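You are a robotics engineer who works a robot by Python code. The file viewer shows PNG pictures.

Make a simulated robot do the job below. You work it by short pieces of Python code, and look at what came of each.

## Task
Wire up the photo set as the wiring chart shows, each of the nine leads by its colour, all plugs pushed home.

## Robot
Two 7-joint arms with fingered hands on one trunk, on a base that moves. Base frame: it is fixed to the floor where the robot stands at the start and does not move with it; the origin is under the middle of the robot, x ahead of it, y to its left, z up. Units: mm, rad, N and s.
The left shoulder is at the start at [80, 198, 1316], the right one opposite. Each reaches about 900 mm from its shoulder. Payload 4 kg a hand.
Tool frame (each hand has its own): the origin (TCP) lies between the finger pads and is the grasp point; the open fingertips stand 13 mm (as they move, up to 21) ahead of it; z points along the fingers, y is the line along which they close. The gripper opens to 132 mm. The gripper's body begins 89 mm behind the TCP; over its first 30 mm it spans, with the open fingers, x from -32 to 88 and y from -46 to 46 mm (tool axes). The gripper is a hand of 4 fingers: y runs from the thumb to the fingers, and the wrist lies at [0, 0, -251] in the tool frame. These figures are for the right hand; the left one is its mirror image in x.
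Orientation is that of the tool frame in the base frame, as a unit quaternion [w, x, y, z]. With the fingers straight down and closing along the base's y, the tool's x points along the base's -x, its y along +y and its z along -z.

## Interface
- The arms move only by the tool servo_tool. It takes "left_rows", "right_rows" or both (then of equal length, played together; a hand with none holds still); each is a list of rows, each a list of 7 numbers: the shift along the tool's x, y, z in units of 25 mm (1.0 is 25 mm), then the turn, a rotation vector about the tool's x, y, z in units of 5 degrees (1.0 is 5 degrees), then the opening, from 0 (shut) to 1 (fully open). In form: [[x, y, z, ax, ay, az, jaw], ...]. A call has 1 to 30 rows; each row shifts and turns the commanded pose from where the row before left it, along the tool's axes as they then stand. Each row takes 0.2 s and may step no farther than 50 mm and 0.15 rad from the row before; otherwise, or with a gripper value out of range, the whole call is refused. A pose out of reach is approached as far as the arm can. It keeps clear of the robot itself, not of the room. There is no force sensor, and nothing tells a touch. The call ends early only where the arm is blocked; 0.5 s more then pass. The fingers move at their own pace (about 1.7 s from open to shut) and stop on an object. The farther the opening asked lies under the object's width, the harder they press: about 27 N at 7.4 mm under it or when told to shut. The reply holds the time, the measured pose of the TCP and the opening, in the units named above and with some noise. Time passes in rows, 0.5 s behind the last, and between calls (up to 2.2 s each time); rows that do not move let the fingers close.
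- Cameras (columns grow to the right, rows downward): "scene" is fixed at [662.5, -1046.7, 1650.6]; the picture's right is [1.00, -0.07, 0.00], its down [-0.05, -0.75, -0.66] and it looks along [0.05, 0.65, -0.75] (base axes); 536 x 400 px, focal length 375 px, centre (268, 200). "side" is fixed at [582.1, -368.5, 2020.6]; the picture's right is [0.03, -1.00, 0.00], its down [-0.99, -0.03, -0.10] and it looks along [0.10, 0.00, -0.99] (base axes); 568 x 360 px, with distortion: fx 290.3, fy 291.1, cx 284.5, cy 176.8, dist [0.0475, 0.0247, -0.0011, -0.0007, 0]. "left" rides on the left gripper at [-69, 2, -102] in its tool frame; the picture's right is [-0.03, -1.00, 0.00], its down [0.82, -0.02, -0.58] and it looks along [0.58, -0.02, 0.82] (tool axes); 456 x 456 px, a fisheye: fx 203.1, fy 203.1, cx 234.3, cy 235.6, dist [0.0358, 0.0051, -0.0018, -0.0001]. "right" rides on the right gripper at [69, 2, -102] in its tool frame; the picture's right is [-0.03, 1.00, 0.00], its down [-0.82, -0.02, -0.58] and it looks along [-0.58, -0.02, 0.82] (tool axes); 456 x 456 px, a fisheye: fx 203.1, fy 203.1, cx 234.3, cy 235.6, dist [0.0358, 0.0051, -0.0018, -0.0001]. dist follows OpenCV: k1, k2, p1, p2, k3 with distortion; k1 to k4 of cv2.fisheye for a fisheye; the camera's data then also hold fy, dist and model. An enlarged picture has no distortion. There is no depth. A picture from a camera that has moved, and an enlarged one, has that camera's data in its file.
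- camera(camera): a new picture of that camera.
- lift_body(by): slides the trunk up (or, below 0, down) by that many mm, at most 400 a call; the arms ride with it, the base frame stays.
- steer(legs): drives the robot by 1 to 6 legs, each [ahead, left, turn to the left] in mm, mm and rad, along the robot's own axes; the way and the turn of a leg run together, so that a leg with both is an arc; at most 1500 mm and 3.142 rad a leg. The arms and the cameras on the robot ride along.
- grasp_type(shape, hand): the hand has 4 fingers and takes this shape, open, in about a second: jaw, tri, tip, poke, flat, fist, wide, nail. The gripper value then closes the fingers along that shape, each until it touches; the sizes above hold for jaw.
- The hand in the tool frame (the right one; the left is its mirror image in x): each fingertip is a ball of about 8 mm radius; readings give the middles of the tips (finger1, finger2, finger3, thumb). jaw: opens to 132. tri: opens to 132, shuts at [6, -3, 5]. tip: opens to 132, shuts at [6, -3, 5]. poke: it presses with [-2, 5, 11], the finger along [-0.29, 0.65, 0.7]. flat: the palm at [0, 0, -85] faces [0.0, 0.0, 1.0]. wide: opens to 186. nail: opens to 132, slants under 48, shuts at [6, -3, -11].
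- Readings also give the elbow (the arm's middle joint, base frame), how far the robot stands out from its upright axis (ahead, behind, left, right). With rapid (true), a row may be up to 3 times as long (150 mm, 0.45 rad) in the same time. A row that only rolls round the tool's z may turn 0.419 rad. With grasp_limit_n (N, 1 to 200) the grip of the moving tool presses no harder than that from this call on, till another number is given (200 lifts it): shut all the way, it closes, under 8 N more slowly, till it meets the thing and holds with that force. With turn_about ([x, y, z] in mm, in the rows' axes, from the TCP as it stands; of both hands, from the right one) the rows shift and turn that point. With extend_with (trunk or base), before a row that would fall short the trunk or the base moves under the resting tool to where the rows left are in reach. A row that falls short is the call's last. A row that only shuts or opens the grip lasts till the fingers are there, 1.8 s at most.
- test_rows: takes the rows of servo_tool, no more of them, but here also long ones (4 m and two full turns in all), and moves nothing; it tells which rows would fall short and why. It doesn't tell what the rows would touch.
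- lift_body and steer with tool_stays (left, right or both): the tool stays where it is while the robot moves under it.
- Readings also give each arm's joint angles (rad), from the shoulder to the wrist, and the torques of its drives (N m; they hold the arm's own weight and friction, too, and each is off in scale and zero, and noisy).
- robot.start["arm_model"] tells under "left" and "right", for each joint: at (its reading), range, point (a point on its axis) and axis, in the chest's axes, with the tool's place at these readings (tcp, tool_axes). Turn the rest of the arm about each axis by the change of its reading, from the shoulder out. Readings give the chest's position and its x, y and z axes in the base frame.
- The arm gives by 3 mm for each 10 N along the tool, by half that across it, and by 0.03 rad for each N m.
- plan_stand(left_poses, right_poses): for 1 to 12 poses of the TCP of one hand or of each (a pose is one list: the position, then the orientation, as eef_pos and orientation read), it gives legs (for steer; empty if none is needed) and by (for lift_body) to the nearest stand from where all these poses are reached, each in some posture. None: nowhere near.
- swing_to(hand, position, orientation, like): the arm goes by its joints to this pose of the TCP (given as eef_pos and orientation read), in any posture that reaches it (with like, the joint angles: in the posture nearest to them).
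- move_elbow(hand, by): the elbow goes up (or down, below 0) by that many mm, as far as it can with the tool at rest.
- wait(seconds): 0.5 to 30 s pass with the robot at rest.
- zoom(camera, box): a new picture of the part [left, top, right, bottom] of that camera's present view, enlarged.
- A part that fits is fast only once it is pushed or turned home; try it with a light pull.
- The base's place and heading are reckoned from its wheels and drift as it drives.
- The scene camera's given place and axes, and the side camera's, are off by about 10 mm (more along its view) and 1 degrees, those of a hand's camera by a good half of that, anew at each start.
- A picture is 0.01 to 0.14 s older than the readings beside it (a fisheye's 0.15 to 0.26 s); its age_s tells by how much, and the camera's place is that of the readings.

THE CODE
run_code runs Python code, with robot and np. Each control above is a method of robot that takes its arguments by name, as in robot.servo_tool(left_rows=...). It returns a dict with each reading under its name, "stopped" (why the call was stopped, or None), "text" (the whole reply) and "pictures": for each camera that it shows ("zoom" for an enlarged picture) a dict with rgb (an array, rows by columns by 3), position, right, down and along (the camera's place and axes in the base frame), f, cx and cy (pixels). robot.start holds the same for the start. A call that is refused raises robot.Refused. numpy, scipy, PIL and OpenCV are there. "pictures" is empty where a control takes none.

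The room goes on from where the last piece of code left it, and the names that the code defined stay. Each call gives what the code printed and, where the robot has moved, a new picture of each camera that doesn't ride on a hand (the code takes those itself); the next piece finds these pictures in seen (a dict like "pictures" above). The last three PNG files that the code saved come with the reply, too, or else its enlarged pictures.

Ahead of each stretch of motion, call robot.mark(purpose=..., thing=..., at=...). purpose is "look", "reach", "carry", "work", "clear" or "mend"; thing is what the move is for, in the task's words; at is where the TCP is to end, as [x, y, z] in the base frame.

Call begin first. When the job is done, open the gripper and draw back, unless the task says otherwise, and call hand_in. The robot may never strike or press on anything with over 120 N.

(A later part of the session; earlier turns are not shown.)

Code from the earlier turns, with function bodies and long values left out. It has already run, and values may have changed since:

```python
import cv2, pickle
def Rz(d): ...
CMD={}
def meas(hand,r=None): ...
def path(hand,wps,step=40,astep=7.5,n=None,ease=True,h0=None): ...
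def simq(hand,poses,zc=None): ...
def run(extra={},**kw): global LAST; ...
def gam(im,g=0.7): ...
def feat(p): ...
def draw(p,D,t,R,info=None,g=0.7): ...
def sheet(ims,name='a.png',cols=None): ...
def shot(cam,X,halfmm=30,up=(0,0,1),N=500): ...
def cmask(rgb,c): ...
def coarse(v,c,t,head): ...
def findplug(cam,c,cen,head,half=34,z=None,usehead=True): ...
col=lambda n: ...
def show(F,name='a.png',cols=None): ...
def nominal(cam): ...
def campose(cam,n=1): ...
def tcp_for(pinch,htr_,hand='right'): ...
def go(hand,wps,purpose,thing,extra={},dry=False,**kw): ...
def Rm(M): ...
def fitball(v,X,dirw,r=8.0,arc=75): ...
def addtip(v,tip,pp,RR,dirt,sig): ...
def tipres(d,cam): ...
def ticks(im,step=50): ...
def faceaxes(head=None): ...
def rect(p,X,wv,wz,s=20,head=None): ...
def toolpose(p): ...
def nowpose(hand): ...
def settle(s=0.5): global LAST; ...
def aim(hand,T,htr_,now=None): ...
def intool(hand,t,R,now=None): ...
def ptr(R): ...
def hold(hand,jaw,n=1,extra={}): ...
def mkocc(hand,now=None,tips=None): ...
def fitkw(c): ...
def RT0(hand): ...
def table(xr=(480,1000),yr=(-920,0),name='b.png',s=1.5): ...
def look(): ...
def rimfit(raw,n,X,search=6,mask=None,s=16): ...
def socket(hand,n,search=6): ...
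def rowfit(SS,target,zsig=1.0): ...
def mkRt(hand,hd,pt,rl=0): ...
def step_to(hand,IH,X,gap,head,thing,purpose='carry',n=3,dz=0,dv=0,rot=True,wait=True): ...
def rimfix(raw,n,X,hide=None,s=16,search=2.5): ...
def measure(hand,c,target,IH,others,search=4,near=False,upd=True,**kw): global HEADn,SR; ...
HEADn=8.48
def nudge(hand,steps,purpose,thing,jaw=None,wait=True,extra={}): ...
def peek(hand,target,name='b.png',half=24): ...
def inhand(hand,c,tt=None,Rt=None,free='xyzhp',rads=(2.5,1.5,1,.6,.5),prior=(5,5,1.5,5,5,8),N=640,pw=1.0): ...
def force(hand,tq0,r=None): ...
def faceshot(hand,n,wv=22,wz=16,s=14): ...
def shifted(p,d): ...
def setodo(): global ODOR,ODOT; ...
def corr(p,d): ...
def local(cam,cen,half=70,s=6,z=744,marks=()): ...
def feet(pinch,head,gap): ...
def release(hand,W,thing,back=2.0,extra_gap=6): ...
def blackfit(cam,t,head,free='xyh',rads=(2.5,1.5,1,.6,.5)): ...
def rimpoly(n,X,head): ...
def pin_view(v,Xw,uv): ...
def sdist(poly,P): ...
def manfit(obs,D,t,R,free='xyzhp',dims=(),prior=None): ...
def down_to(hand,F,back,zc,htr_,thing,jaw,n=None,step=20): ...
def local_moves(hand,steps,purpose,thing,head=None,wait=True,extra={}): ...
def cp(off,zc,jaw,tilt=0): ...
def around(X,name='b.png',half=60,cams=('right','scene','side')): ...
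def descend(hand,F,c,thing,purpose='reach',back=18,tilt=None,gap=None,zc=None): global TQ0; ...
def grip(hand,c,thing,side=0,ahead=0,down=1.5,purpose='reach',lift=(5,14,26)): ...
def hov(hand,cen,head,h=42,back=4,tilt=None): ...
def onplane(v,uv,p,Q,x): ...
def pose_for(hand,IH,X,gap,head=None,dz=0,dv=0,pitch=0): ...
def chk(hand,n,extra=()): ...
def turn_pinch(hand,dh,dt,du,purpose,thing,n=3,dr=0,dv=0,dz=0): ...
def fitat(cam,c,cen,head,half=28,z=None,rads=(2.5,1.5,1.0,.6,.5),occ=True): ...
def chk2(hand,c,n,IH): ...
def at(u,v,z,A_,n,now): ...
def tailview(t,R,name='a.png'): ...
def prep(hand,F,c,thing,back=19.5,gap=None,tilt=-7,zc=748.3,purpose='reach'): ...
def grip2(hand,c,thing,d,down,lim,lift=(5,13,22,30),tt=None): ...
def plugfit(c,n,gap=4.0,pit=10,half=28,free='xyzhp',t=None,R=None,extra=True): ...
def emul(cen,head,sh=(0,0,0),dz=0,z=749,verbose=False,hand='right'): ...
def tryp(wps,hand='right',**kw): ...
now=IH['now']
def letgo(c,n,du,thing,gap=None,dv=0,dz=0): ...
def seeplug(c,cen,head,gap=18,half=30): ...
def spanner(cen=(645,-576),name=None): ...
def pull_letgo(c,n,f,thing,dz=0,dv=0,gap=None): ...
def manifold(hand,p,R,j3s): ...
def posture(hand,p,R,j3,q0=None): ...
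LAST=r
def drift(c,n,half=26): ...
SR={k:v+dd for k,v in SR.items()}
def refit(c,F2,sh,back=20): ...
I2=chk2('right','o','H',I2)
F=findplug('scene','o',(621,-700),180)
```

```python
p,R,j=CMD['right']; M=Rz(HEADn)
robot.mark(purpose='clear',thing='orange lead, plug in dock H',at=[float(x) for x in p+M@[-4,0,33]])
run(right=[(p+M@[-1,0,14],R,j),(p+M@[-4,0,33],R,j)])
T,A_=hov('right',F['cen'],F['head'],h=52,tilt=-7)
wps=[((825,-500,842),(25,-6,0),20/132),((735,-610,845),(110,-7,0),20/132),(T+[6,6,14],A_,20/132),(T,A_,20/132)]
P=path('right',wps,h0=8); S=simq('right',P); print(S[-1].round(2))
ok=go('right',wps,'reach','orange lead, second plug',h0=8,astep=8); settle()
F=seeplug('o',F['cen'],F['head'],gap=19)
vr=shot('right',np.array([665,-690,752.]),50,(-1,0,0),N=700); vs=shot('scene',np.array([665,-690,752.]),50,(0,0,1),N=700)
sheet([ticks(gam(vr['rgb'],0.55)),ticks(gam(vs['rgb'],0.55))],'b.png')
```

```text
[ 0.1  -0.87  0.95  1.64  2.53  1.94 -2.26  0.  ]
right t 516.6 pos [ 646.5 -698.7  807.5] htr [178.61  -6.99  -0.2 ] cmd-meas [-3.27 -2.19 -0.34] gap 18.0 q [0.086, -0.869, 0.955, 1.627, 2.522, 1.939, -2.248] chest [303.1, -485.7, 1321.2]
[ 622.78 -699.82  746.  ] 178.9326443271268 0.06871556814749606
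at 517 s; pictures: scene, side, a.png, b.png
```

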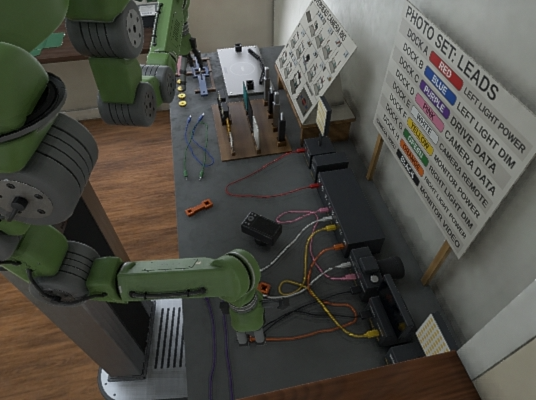

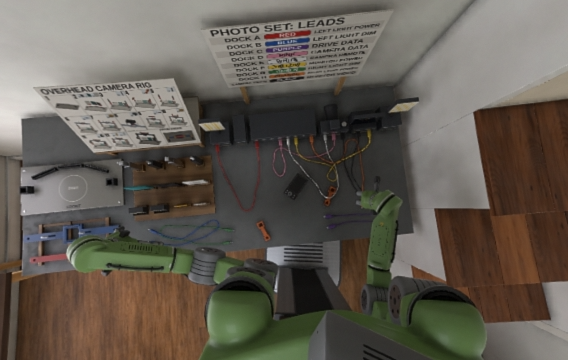

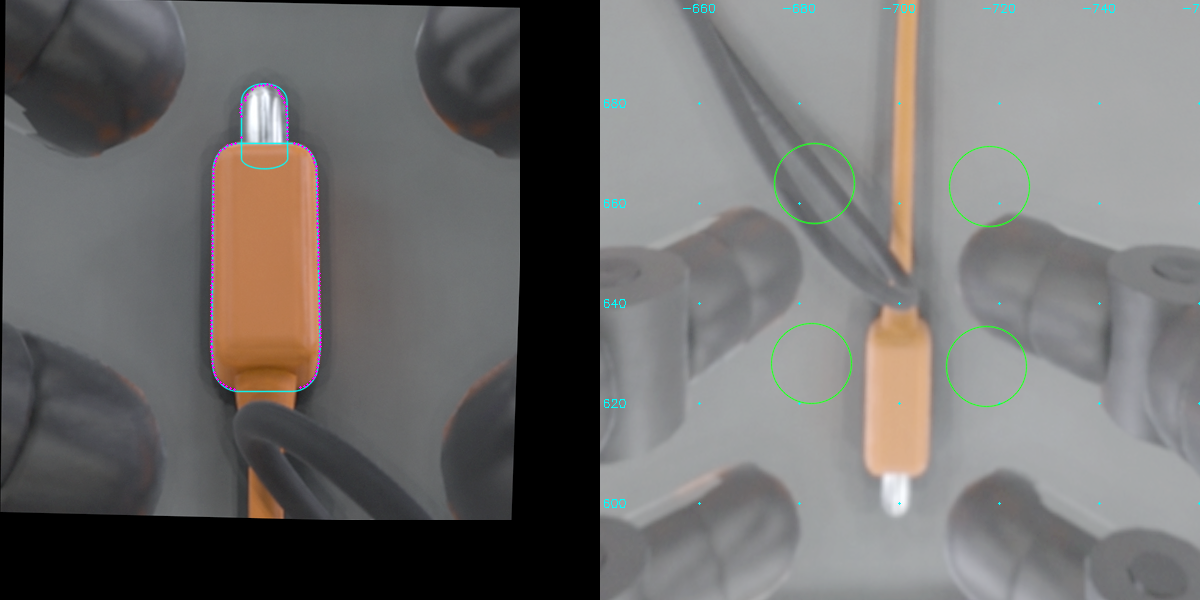

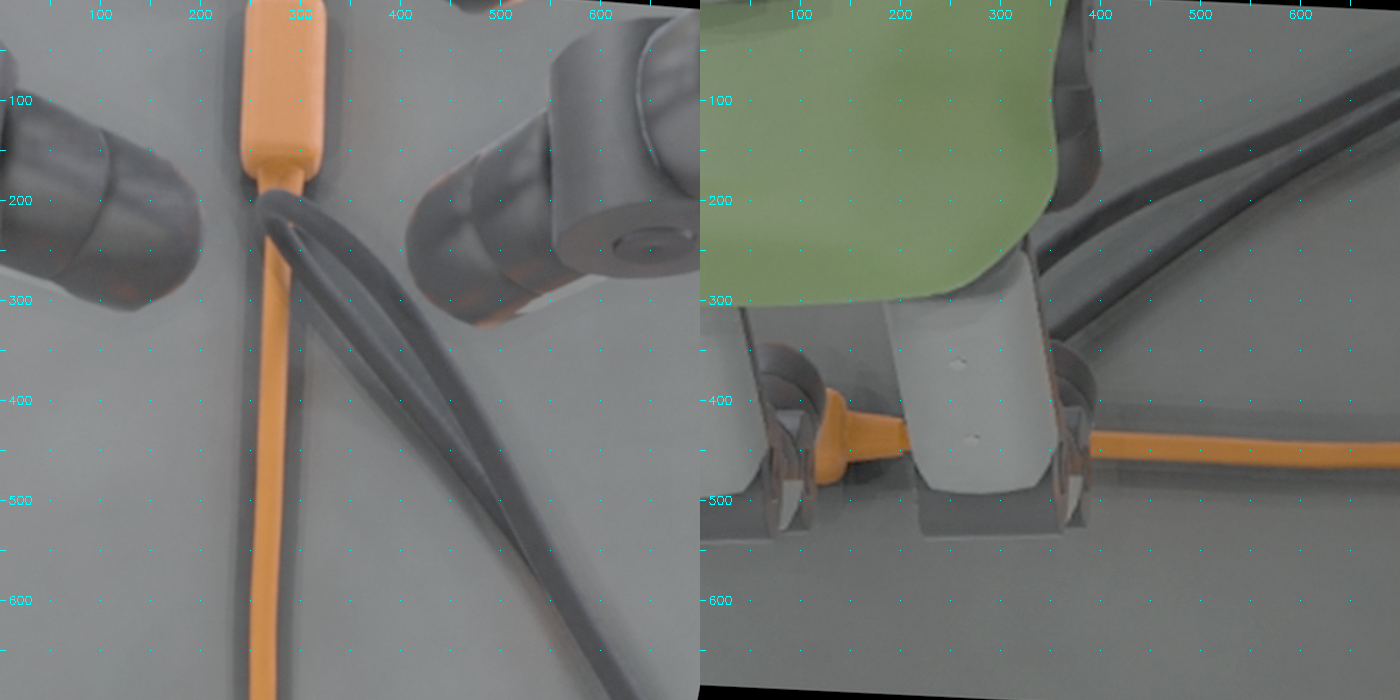

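```python
hd=F['head']; A_=(hd,-7,0)
def at_(X): return aim('right',tcp_for(X,A_),A_,now)[0]
now=nowpose('right')
wps=[(at_((660,-692,785)),A_,30/132),(at_((660,-692,758)),A_,30/132)]
ok=go('right',wps,'work','black lead, loop out of the way',step=16)
ok=go('right',[(at_((660,-642,758)),A_,14/132)],'work','black lead, loop out of the way',step=14)
around(np.array([660,-660,755.]),'a.png',half=60,cams=('right','scene'))
```

```text
right t 518.6 pos [ 674.7 -695.4  763.8] htr [178.96  -6.99  -0.06] cmd-meas [0.58 0.17 1.34] gap 28.2 q [0.061, -0.703, 0.857, 1.471, 2.578, 1.817, -2.173] chest [303.3, -485.7, 1321.2]
STOPPED stopped in row 7 (right hand): the arm was blocked; the commanded pose is now the measured one
t: 521.2
left_eef_pos: [443.9, 145.2, 959.6]
left_orientation: [0.002, 0.986, -0.166, 0.001]
left_finger_gap: 131.7
left_shape: jaw
left_fingertips: [[-18.3, 74.3, 4.9], [17.6, 73.8, 5.1], [18.3, -74.0, 4.9], [-17.0, -73.9, 5.5]]
left_joint angles: [1.414, -0.084, 1.138, 0.997, 1.883, 2.826, -1.45]
left_joint torques: [-0.32, 12.7, 13.84, 5.45, 0.06, -0.2, 0.08]
left_elbow: [401.8, -138.5, 1101.7]
right_eef_pos: [712.7, -641.1, 752.8]
right_orientation: [0.005, 0.998, -0.007, 0.054]
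right_finger_gap: 8.0
right_shape: jaw
right_fingertips: [[17.3, 5.8, 2.0], [-18.8, 7.3, 2.2], [-17.2, -6.1, 1.9], [17.8, -7.4, 3.1]]
right_joint angles: [-0.127, -0.531, 0.812, 1.337, 2.543, 1.824, -1.99]
right_joint torques: [-1.44, 3.05, 6.63, 3.43, 0.18, 0.47, -0.01]
right_elbow: [379.4, -682.8, 1023.0]
right joints allow a turn about the tool's z of: [5.061, -1.047]
trunk travel left (down, up): [-732.0, 108.0]
robot x, y, heading: [303.2, -486.3, 0.012]
stands out: [488.0, 275.0, 717.0, 275.0]
chest position: [303.0, -485.3, 1320.6]
chest axes: [[0.9999, 0.0137, -0.0007], [-0.0137, 0.9999, -0.0015], [0.0007, 0.0015, 1.0]]
stopped in row 7 (right hand): the arm was blocked; the commanded pose is now the measured one
right t 521.2 pos [ 712.7 -641.1  752.8] htr [179.23  -6.2    0.53] cmd-meas [0. 0. 0.] gap 8.0 q [-0.127, -0.531, 0.812, 1.337, 2.543, 1.824, -1.99] chest [303.0, -485.3, 1320.6]
at 521 s; pictures: scene, side, a.png
```

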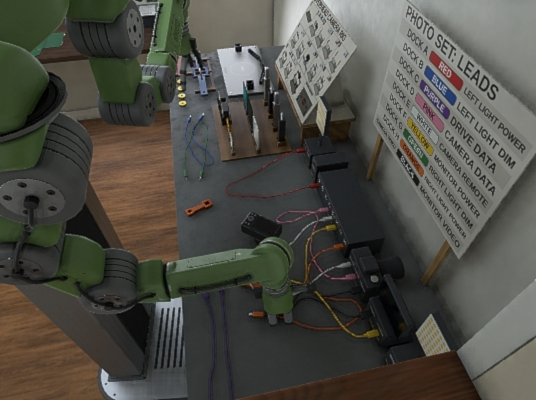

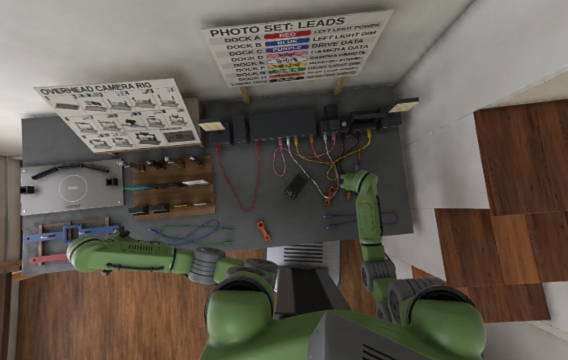

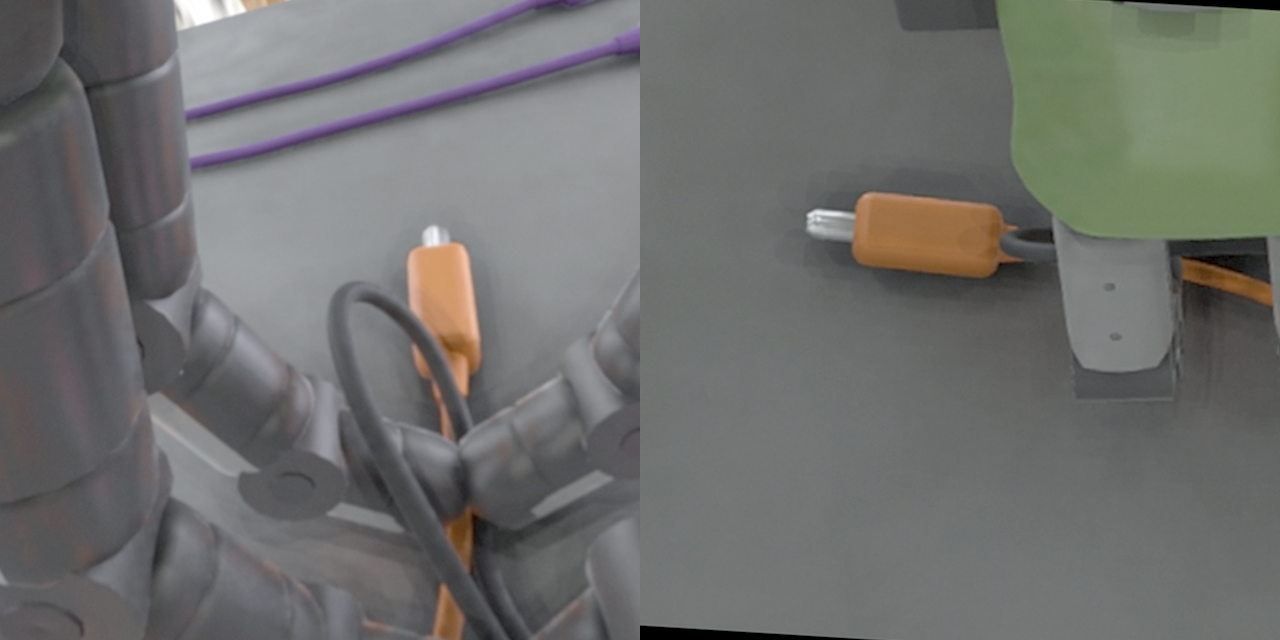

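```python
CMD['right'][:2]=meas('right')
local_moves('right',[(0,0,6,8/132),(0,0,14,8/132)],'mend','black lead, loop out of the way')
print(LAST['right_fingertips'],LAST['right_joint torques'])
around(np.array([690,-645,755.]),'a.png',half=70,cams=('right','scene','side'))
_=spanner()
```

```text
right t 522.6 pos [ 711.4 -642.7  767.7] htr [179.23  -6.31   0.53] cmd-meas [ 1.3  1.6 -0.9] gap 7.9 q [-0.129, -0.557, 0.845, 1.365, 2.522, 1.871, -2.011] chest [303.4, -484.2, 1321.9]
[[17.9, 10.9, 5.0], [-18.5, 11.0, 4.4], [-18.3, -11.2, 4.7], [17.8, -11.9, 4.6]] [-1.05, 5.19, 8.68, 4.38, -0.08, 0.19, 0.0]
spanner [ 626.2  -556.36] -18.849975383574726 10495
at 523 s; pictures: scene, side, a.png
```

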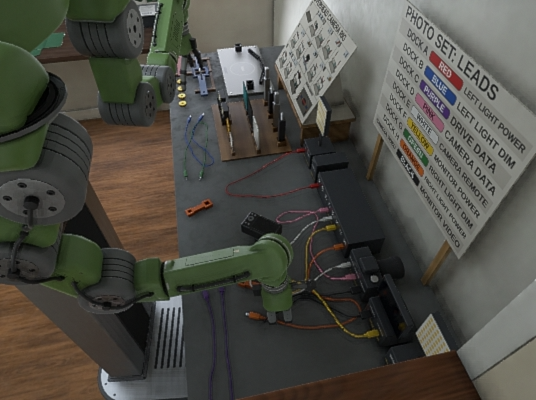

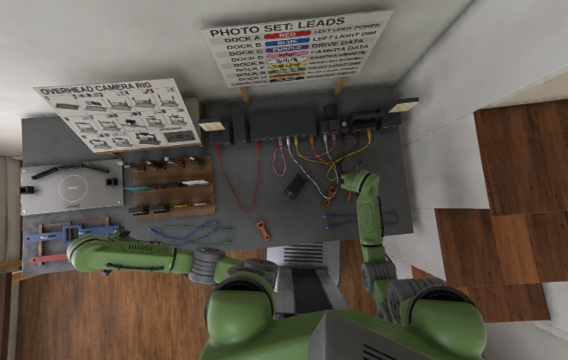

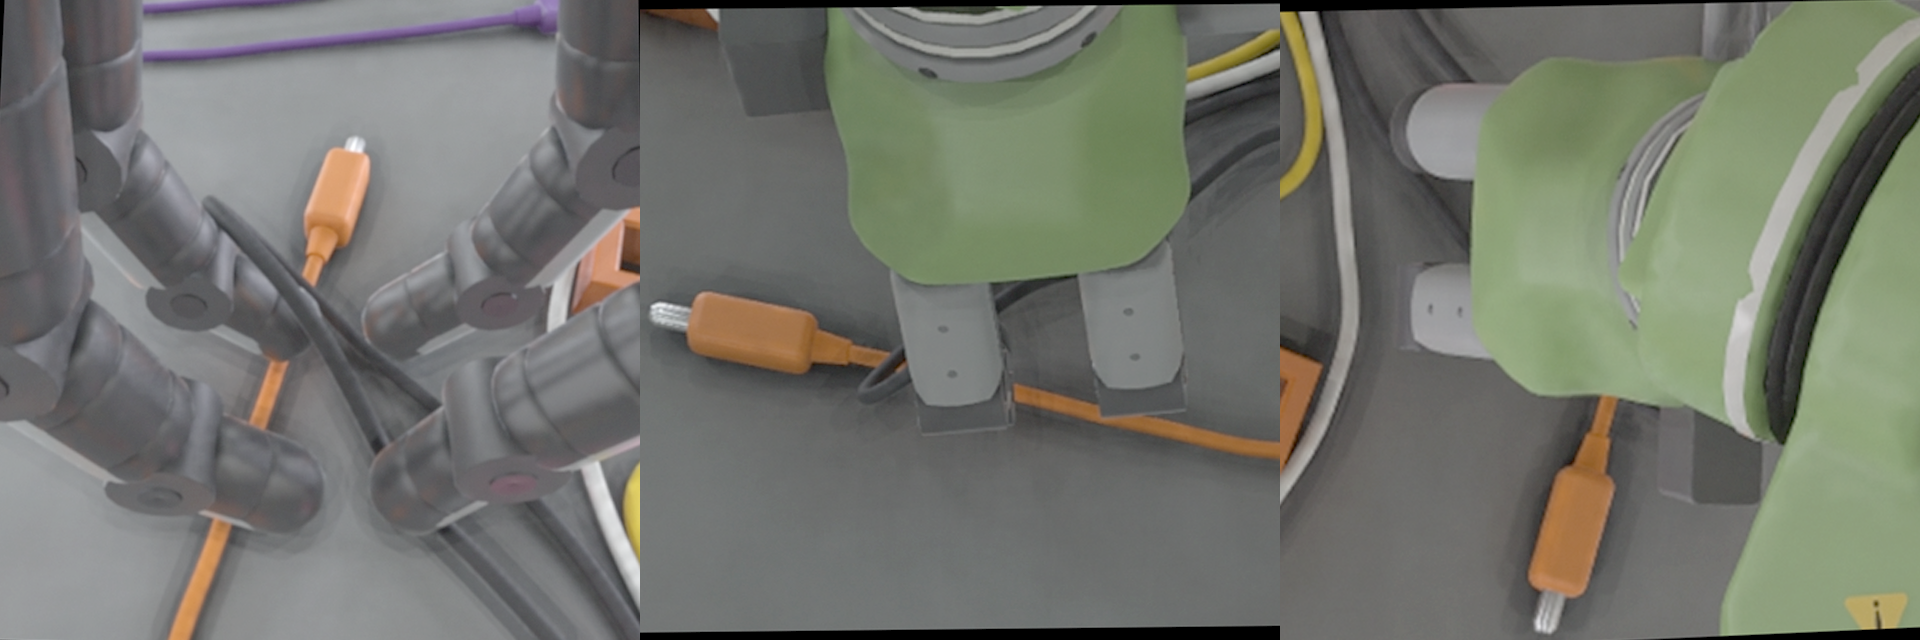

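```python
local_moves('right',[(0,-10,-1),(0,-24,-1.5),(0,-40,-1.5),(0,-54,-1.5),(0,-62,-1.5)],'mend','black lead, loop out of the way',head=0)
around(np.array([685,-680,755.]),'a.png',half=70,cams=('right','scene','side'))
```

```text
right t 524.6 pos [ 712.2 -704.3  767. ] htr [179.23  -6.31   0.53] cmd-meas [ 0.5  1.2 -1.7] gap 7.9 q [0.079, -0.569, 0.857, 1.358, 2.55, 1.857, -2.211] chest [303.4, -484.4, 1321.9]
at 525 s; pictures: scene, side, a.png
```

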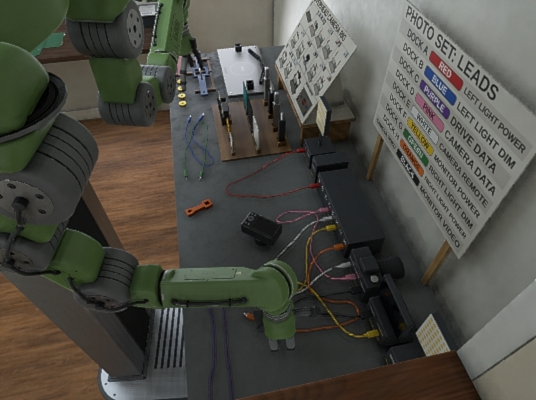

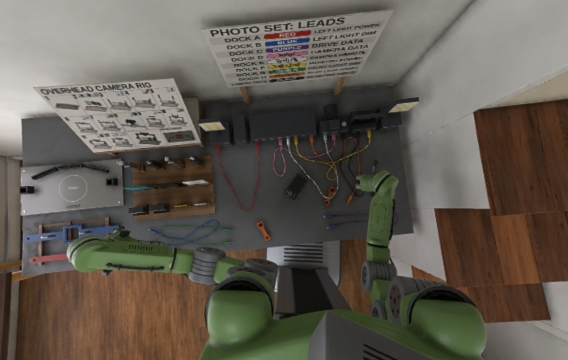

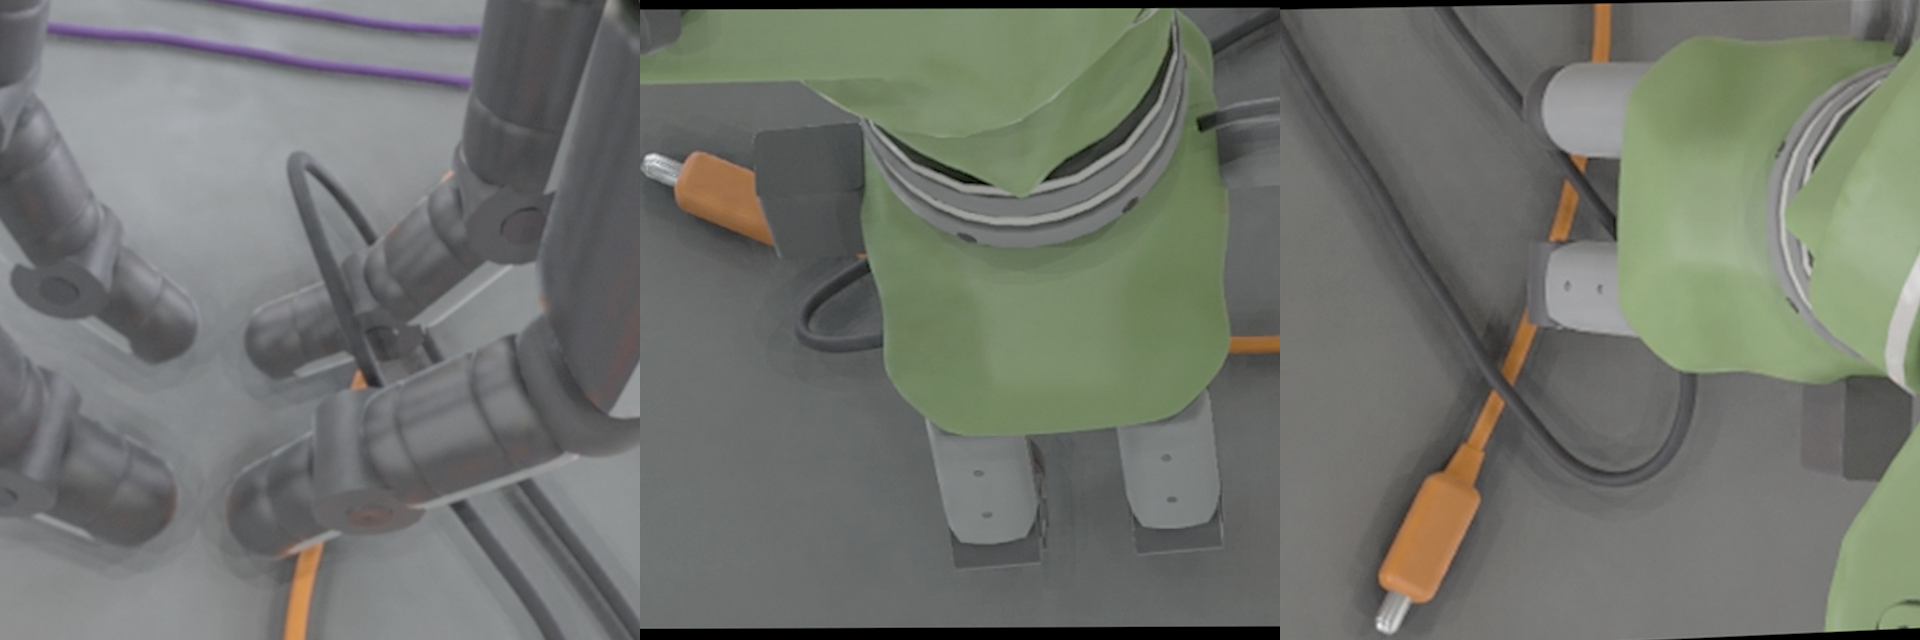

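```python
local_moves('right',[(0,0,4,2/132),(0,0,18),(2,-2,36),(8,-12,50),(16,-28,52),(24,-44,50),(28,-52,42)],'mend','black lead, loop out of the way',head=0,extra=dict(grasp_limit_n=8))
around(np.array([700,-700,765.]),'a.png',half=90,cams=('right','scene','side'))
```

```text
right t 527.6 pos [ 739.4 -757.4  806.8] htr [179.23  -6.54   0.53] cmd-meas [1.3 2.3 0.5] gap 0.0 q [0.234, -0.501, 0.956, 1.292, 2.496, 2.0, -2.438] chest [303.7, -484.5, 1321.9]
at 530 s; pictures: scene, side, a.png
```

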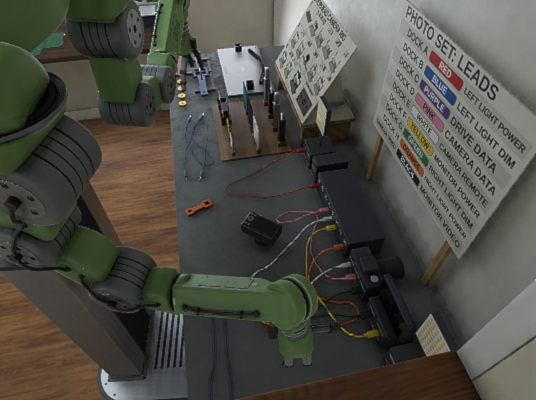

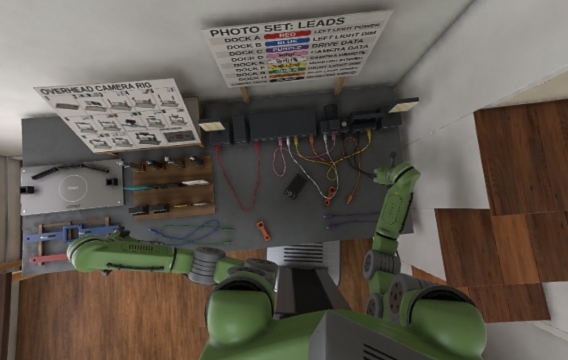

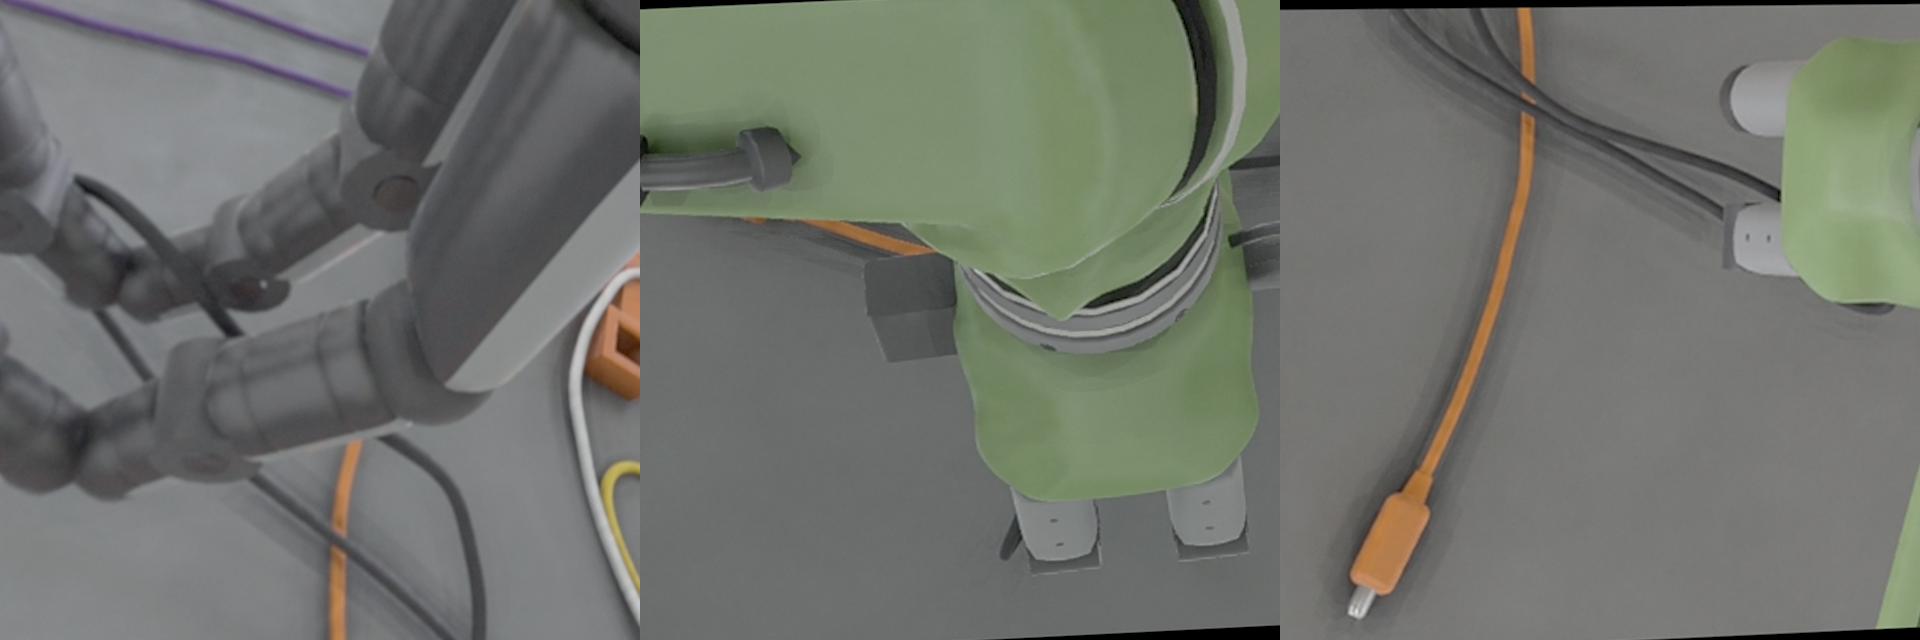

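```python
local_moves('right',[(0,0,-10,20/132),(0,0,-20,40/132),(0,0,-24,56/132),(0,0,-24),(0,0,-24)],'mend','black lead, loop out of the way',head=0)
around(np.array([720,-745,770.]),'a.png',half=80,cams=('right','scene','side'))
```

```text
right t 532.1 pos [ 738.1 -756.4  783.2] htr [179.23  -6.54   0.53] cmd-meas [2.6 1.3 0.1] gap 54.7 q [0.232, -0.475, 0.894, 1.271, 2.539, 1.916, -2.393] chest [303.6, -484.5, 1321.9]
at 532 s; pictures: scene, side, a.png
```

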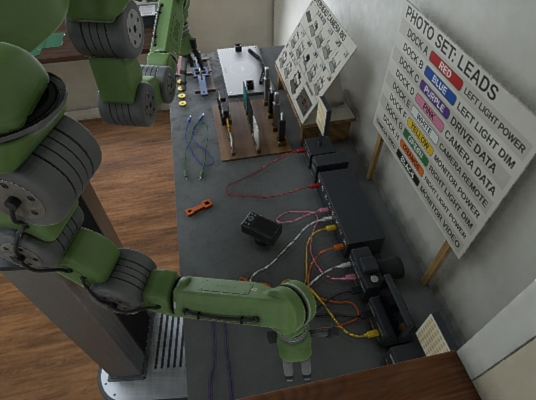

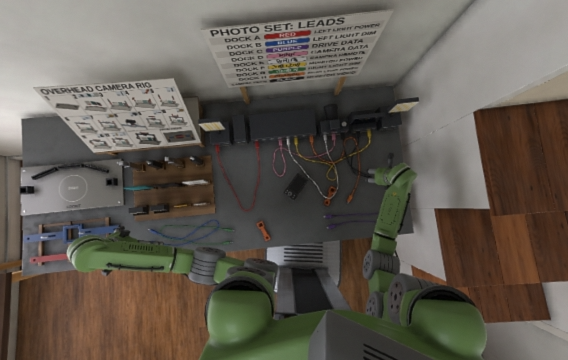

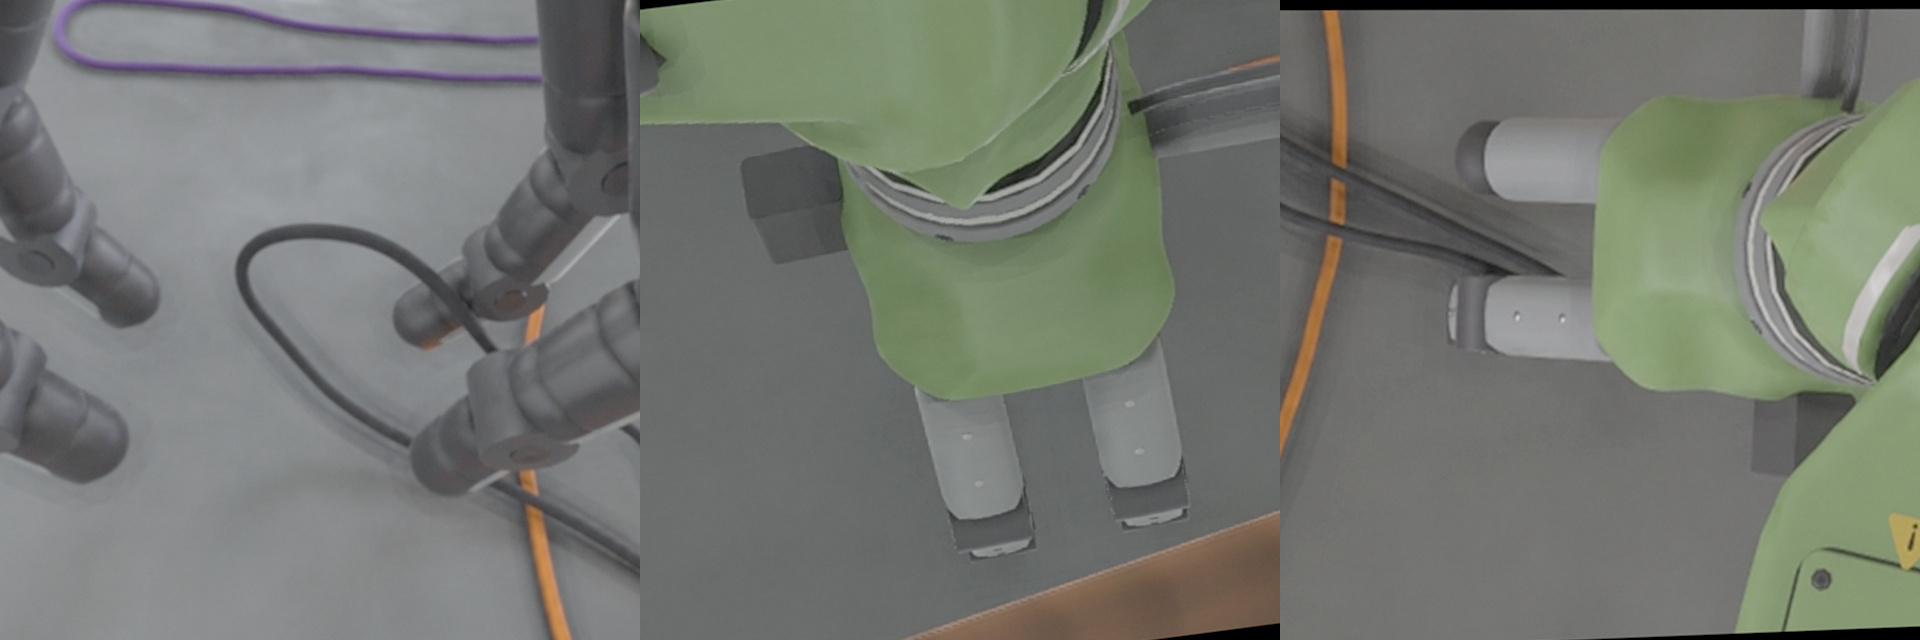

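```python
local_moves('right',[(0,10,2,64/132),(0,22,10,70/132),(0,34,24),(-2,42,38),(-4,46,46)],'mend','black lead, loop out of the way',head=0)
around(np.array([700,-700,765.]),'a.png',half=90,cams=('right','scene','side'))
```

```text
right t 534.0 pos [ 733.  -711.5  828.2] htr [179.22  -6.54   0.41] cmd-meas [3.7 2.4 1.1] gap 69.9 q [0.098, -0.565, 1.007, 1.363, 2.436, 2.082, -2.347] chest [303.5, -484.3, 1321.9]
at 534 s; pictures: scene, side, a.png
```

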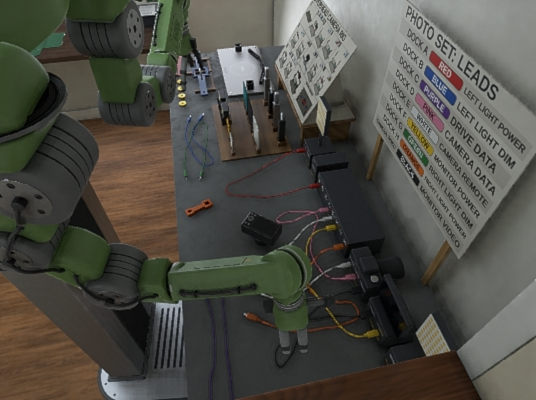

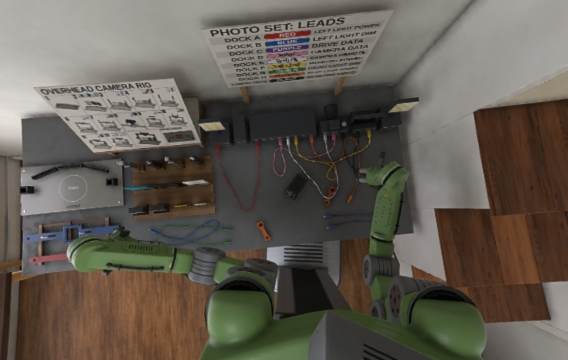

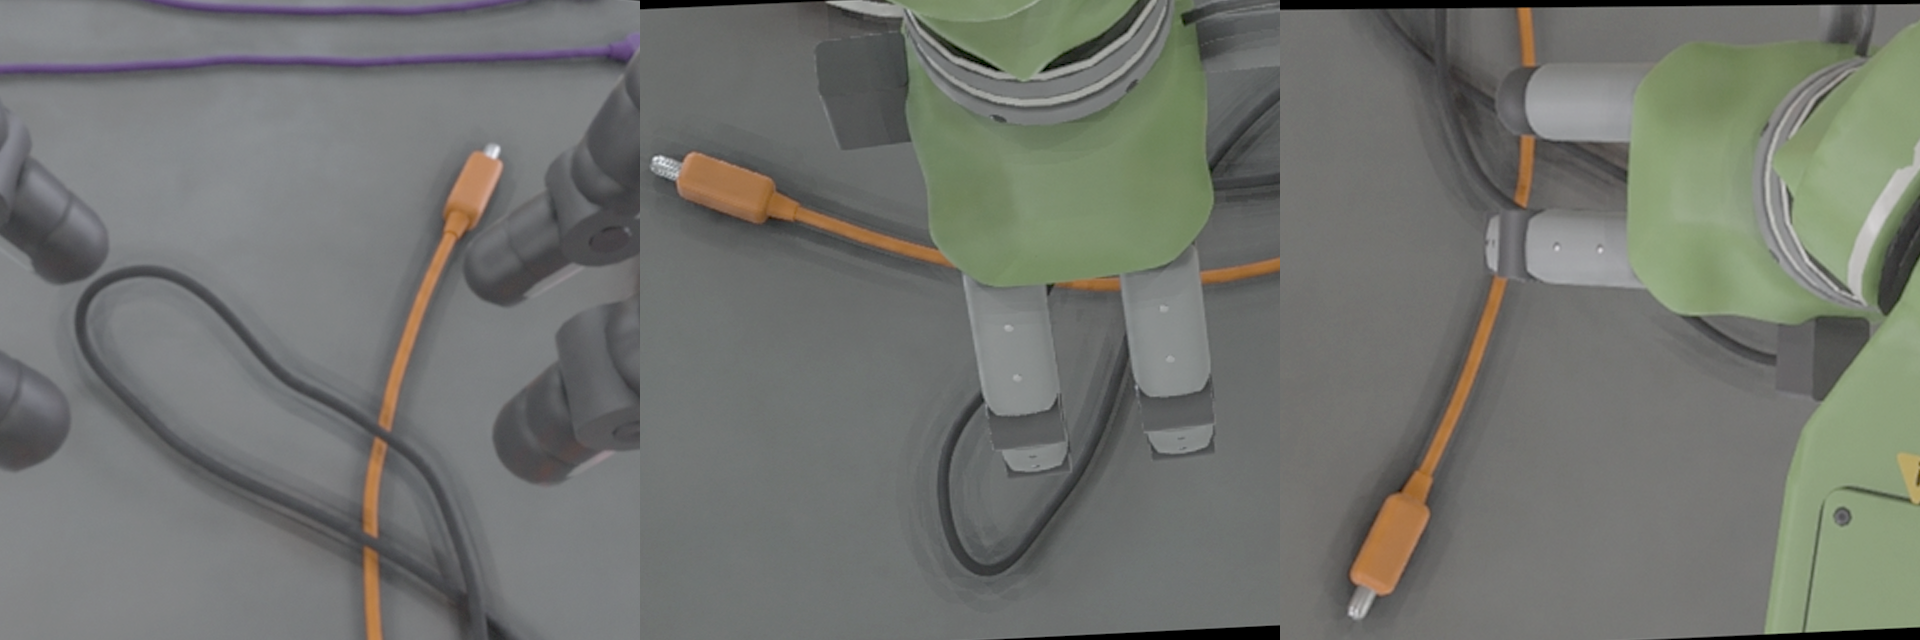

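```python
F=findplug('right','o',(638,-638),156); print(F['cen'],F['head'],F['inf']['rms'])
T,A_=hov('right',F['cen'],F['head'],h=36,tilt=-7)
ok=go('right',[(T+[8,-6,16],A_,30/132),(T,A_,20/132)],'reach','orange lead, second plug',step=28); settle()
F=seeplug('o',F['cen'],F['head'],gap=20)
```

```text
[ 637.77 -644.05  746.  ] 153.53297430123223 0.0802561032776139
right t 535.8 pos [ 656.2 -653.7  789.6] htr [153.44  -7.35  -0.32] cmd-meas [0.6  0.18 1.56] gap 22.2 q [-0.154, -0.742, 0.829, 1.618, 2.438, 1.946, -1.581] chest [303.2, -484.3, 1321.9]
[ 639.18 -642.02  746.  ] 153.37318652865156 0.057624773373201495
at 536 s; pictures: scene, side, a.png
```

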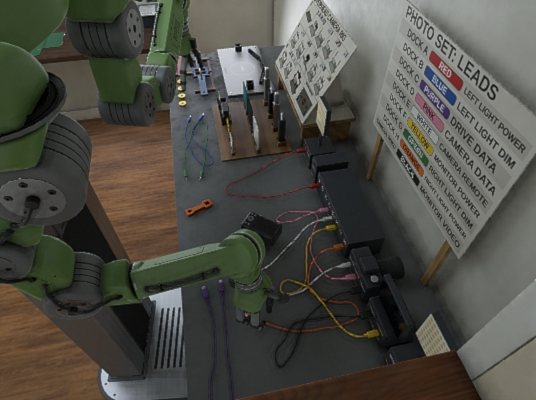

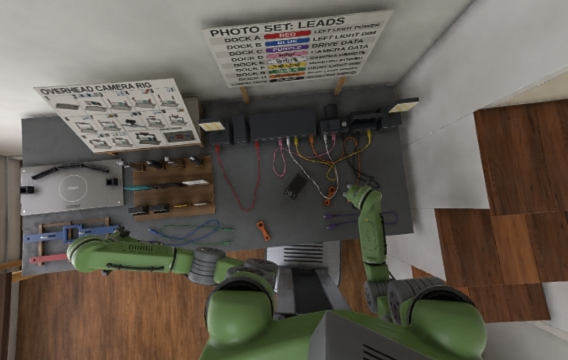

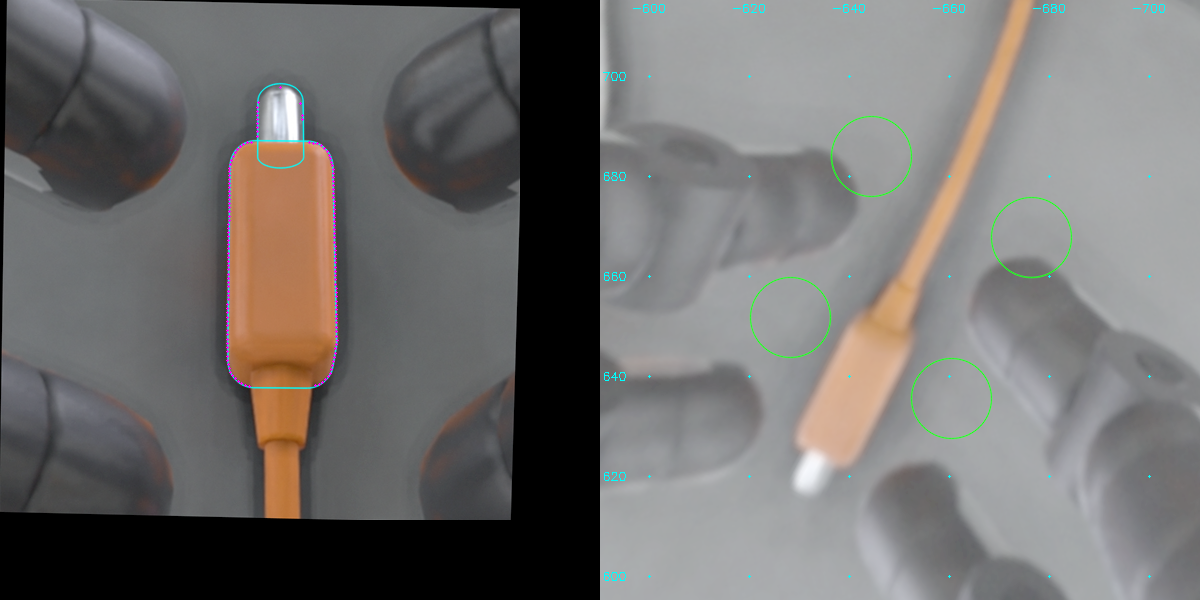

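```python
F2,d=prep('right',F,'o','orange lead, second plug',gap=20,back=20)
```

```text
right t 537.3 pos [ 657.8 -655.   756.2] htr [153.48  -6.81  -0.07] cmd-meas [1.48 0.64 0.46] gap 19.7 q [-0.148, -0.682, 0.754, 1.553, 2.491, 1.847, -1.531] chest [303.2, -484.3, 1321.9]
force [ 0.43  0.34 -1.65]
to go (ahead,left,up) [-0.26 -0.64 -4.26] head -0.1691061295220493 [[17.6, 18.2, 5.2], [-18.3, 18.0, 4.8], [-18.2, -18.1, 5.4], [18.9, -17.7, 4.9]]
at 538 s; pictures: scene, side, a.png
```

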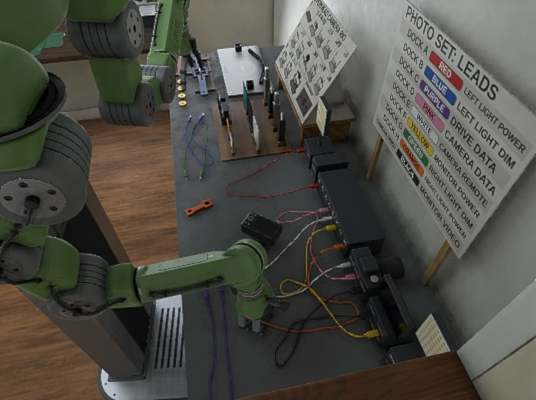

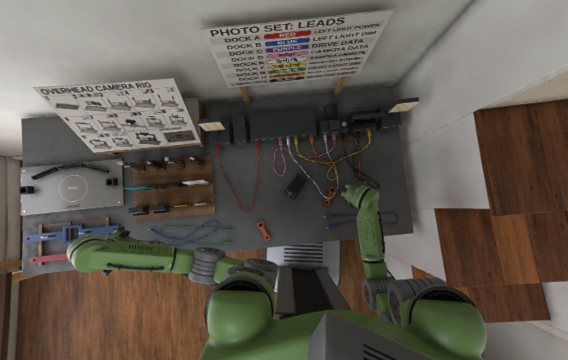

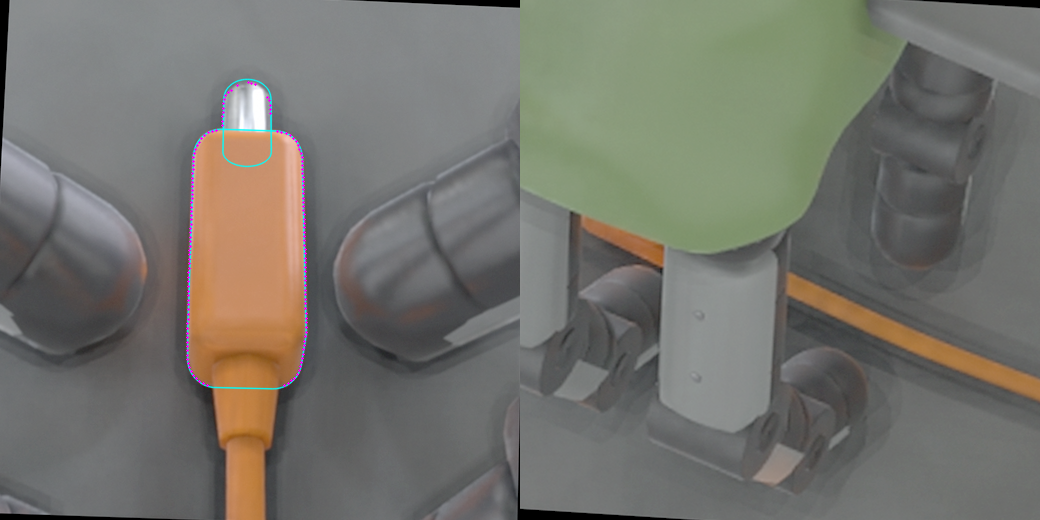

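```python
IH=grip2('right','o','orange lead, second plug',d,2.2,200)
T,A_=pose_for('right',IH,SR['r_pow'],17); print(T,A_)
```

```text
right t 538.9 pos [ 657.7 -654.8  756.1] htr [153.58  -6.65  -0.27] cmd-meas [ 2.1   0.89 -1.64] gap 19.4 q [-0.145, -0.681, 0.754, 1.55, 2.492, 1.848, -1.536] chest [301.7, -485.6, 1321.2]
force [  2.98   0.91 -12.32]
right t 540.3 pos [ 658.6 -655.5  755.3] htr [153.59  -6.79  -0.18] cmd-meas [ 1.2   1.59 -0.84] gap 3.4 q [-0.147, -0.679, 0.752, 1.548, 2.492, 1.843, -1.532] chest [302.8, -486.0, 1322.0]
force [ 1.22  0.94 -6.05] [[18.1, 4.0, 3.4], [-17.7, 10.7, 4.6], [-18.1, -9.8, 4.3], [19.2, -5.4, 3.0]]
right t 542.1 pos [ 657.3 -655.8  783.9] htr [153.48  -6.92  -0.1 ] cmd-meas [2.5  1.89 0.56] gap 2.8 q [-0.145, -0.724, 0.82, 1.6, 2.442, 1.944, -1.588] chest [303.2, -486.2, 1322.0]
[[18.1, 4.0, 3.4], [-18.0, 10.4, 3.9], [-18.1, -11.5, 4.1], [19.2, -5.4, 3.0]]
in hand [-38.57  -0.01   6.21] hpr [ 0.15  4.6  -0.02] sd [0.42 0.05 0.47 0.25 0.94] rms 0.055 92
[ 889.78 -830.82  784.28] [ 8.3  -4.6   0.01]
at 542 s; pictures: scene, side, a.png
```

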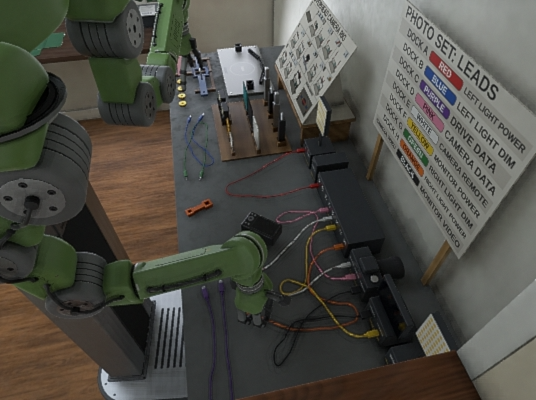

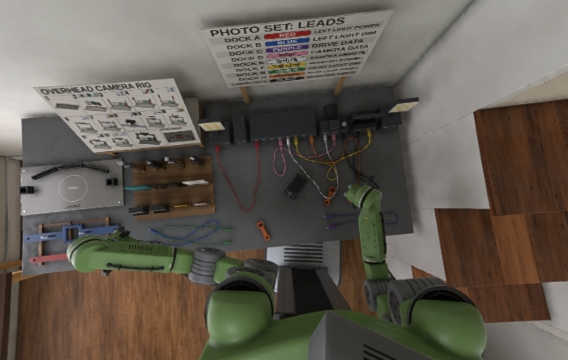

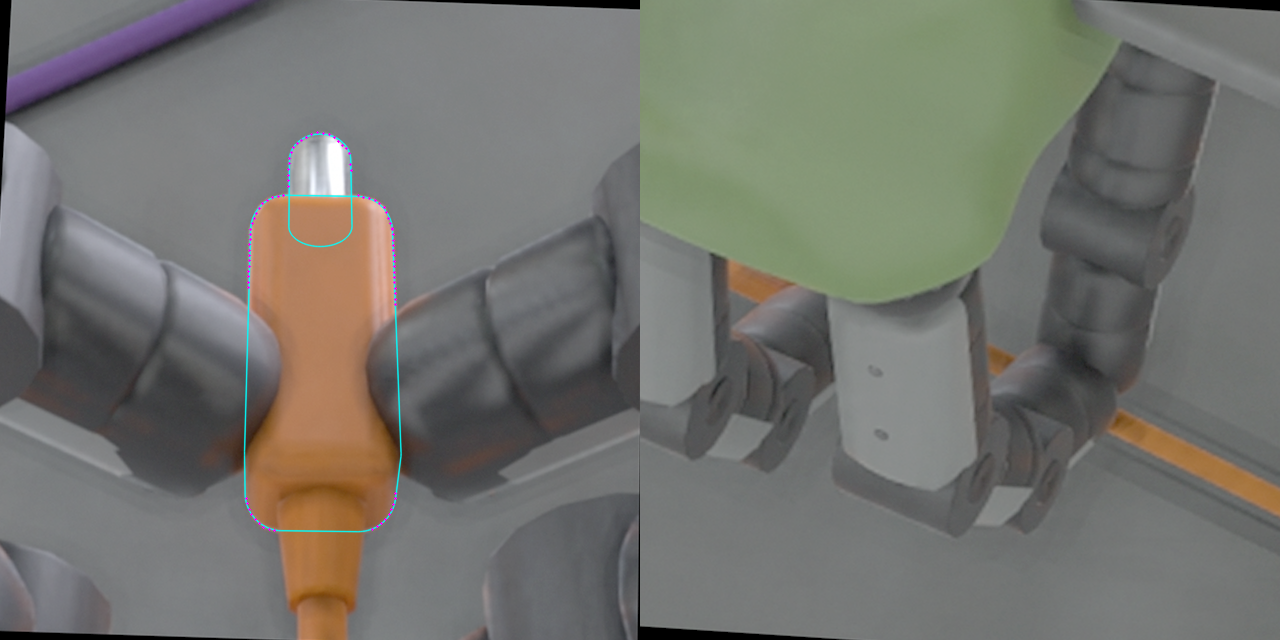

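```python
ROLL=-6
T,A_=pose_for('right',IH,SR['r_pow'],17); print(T,A_)
wps=[((675,-660,840),(138,-7,0),0),((750,-700,870),(85,-6,0),0),((825,-765,850),(32,-5,-3),0),(T+[-18,20,30],A_,0)]
ok=go('right',wps,'carry','orange lead, plug to right light power',step=30,h0=153); settle()
pr=robot.camera(camera='right')['pictures']['right']
sheet([gam(cv2.resize(pr['rgb'],(800,800)),0.6),gam(shot('side',np.array([880,-830,950.]),170,(1,0,0),N=800)['rgb'],0.7)],'a.png'); table((560,1000),(-960,-400),'b.png',2)
```

```text
[ 889.63 -829.86  784.22] [ 7.82 -4.56 -6.01]
right t 546.8 pos [ 870.7 -813.5  812.9] htr [ 7.83 -4.4  -5.56] cmd-meas [0.93 3.64 1.32] gap 2.8 q [0.216, 0.403, 0.295, 0.998, 2.274, 2.15, 0.464] chest [305.1, -486.7, 1321.1]
at 547 s; pictures: scene, side, a.png, b.png
```

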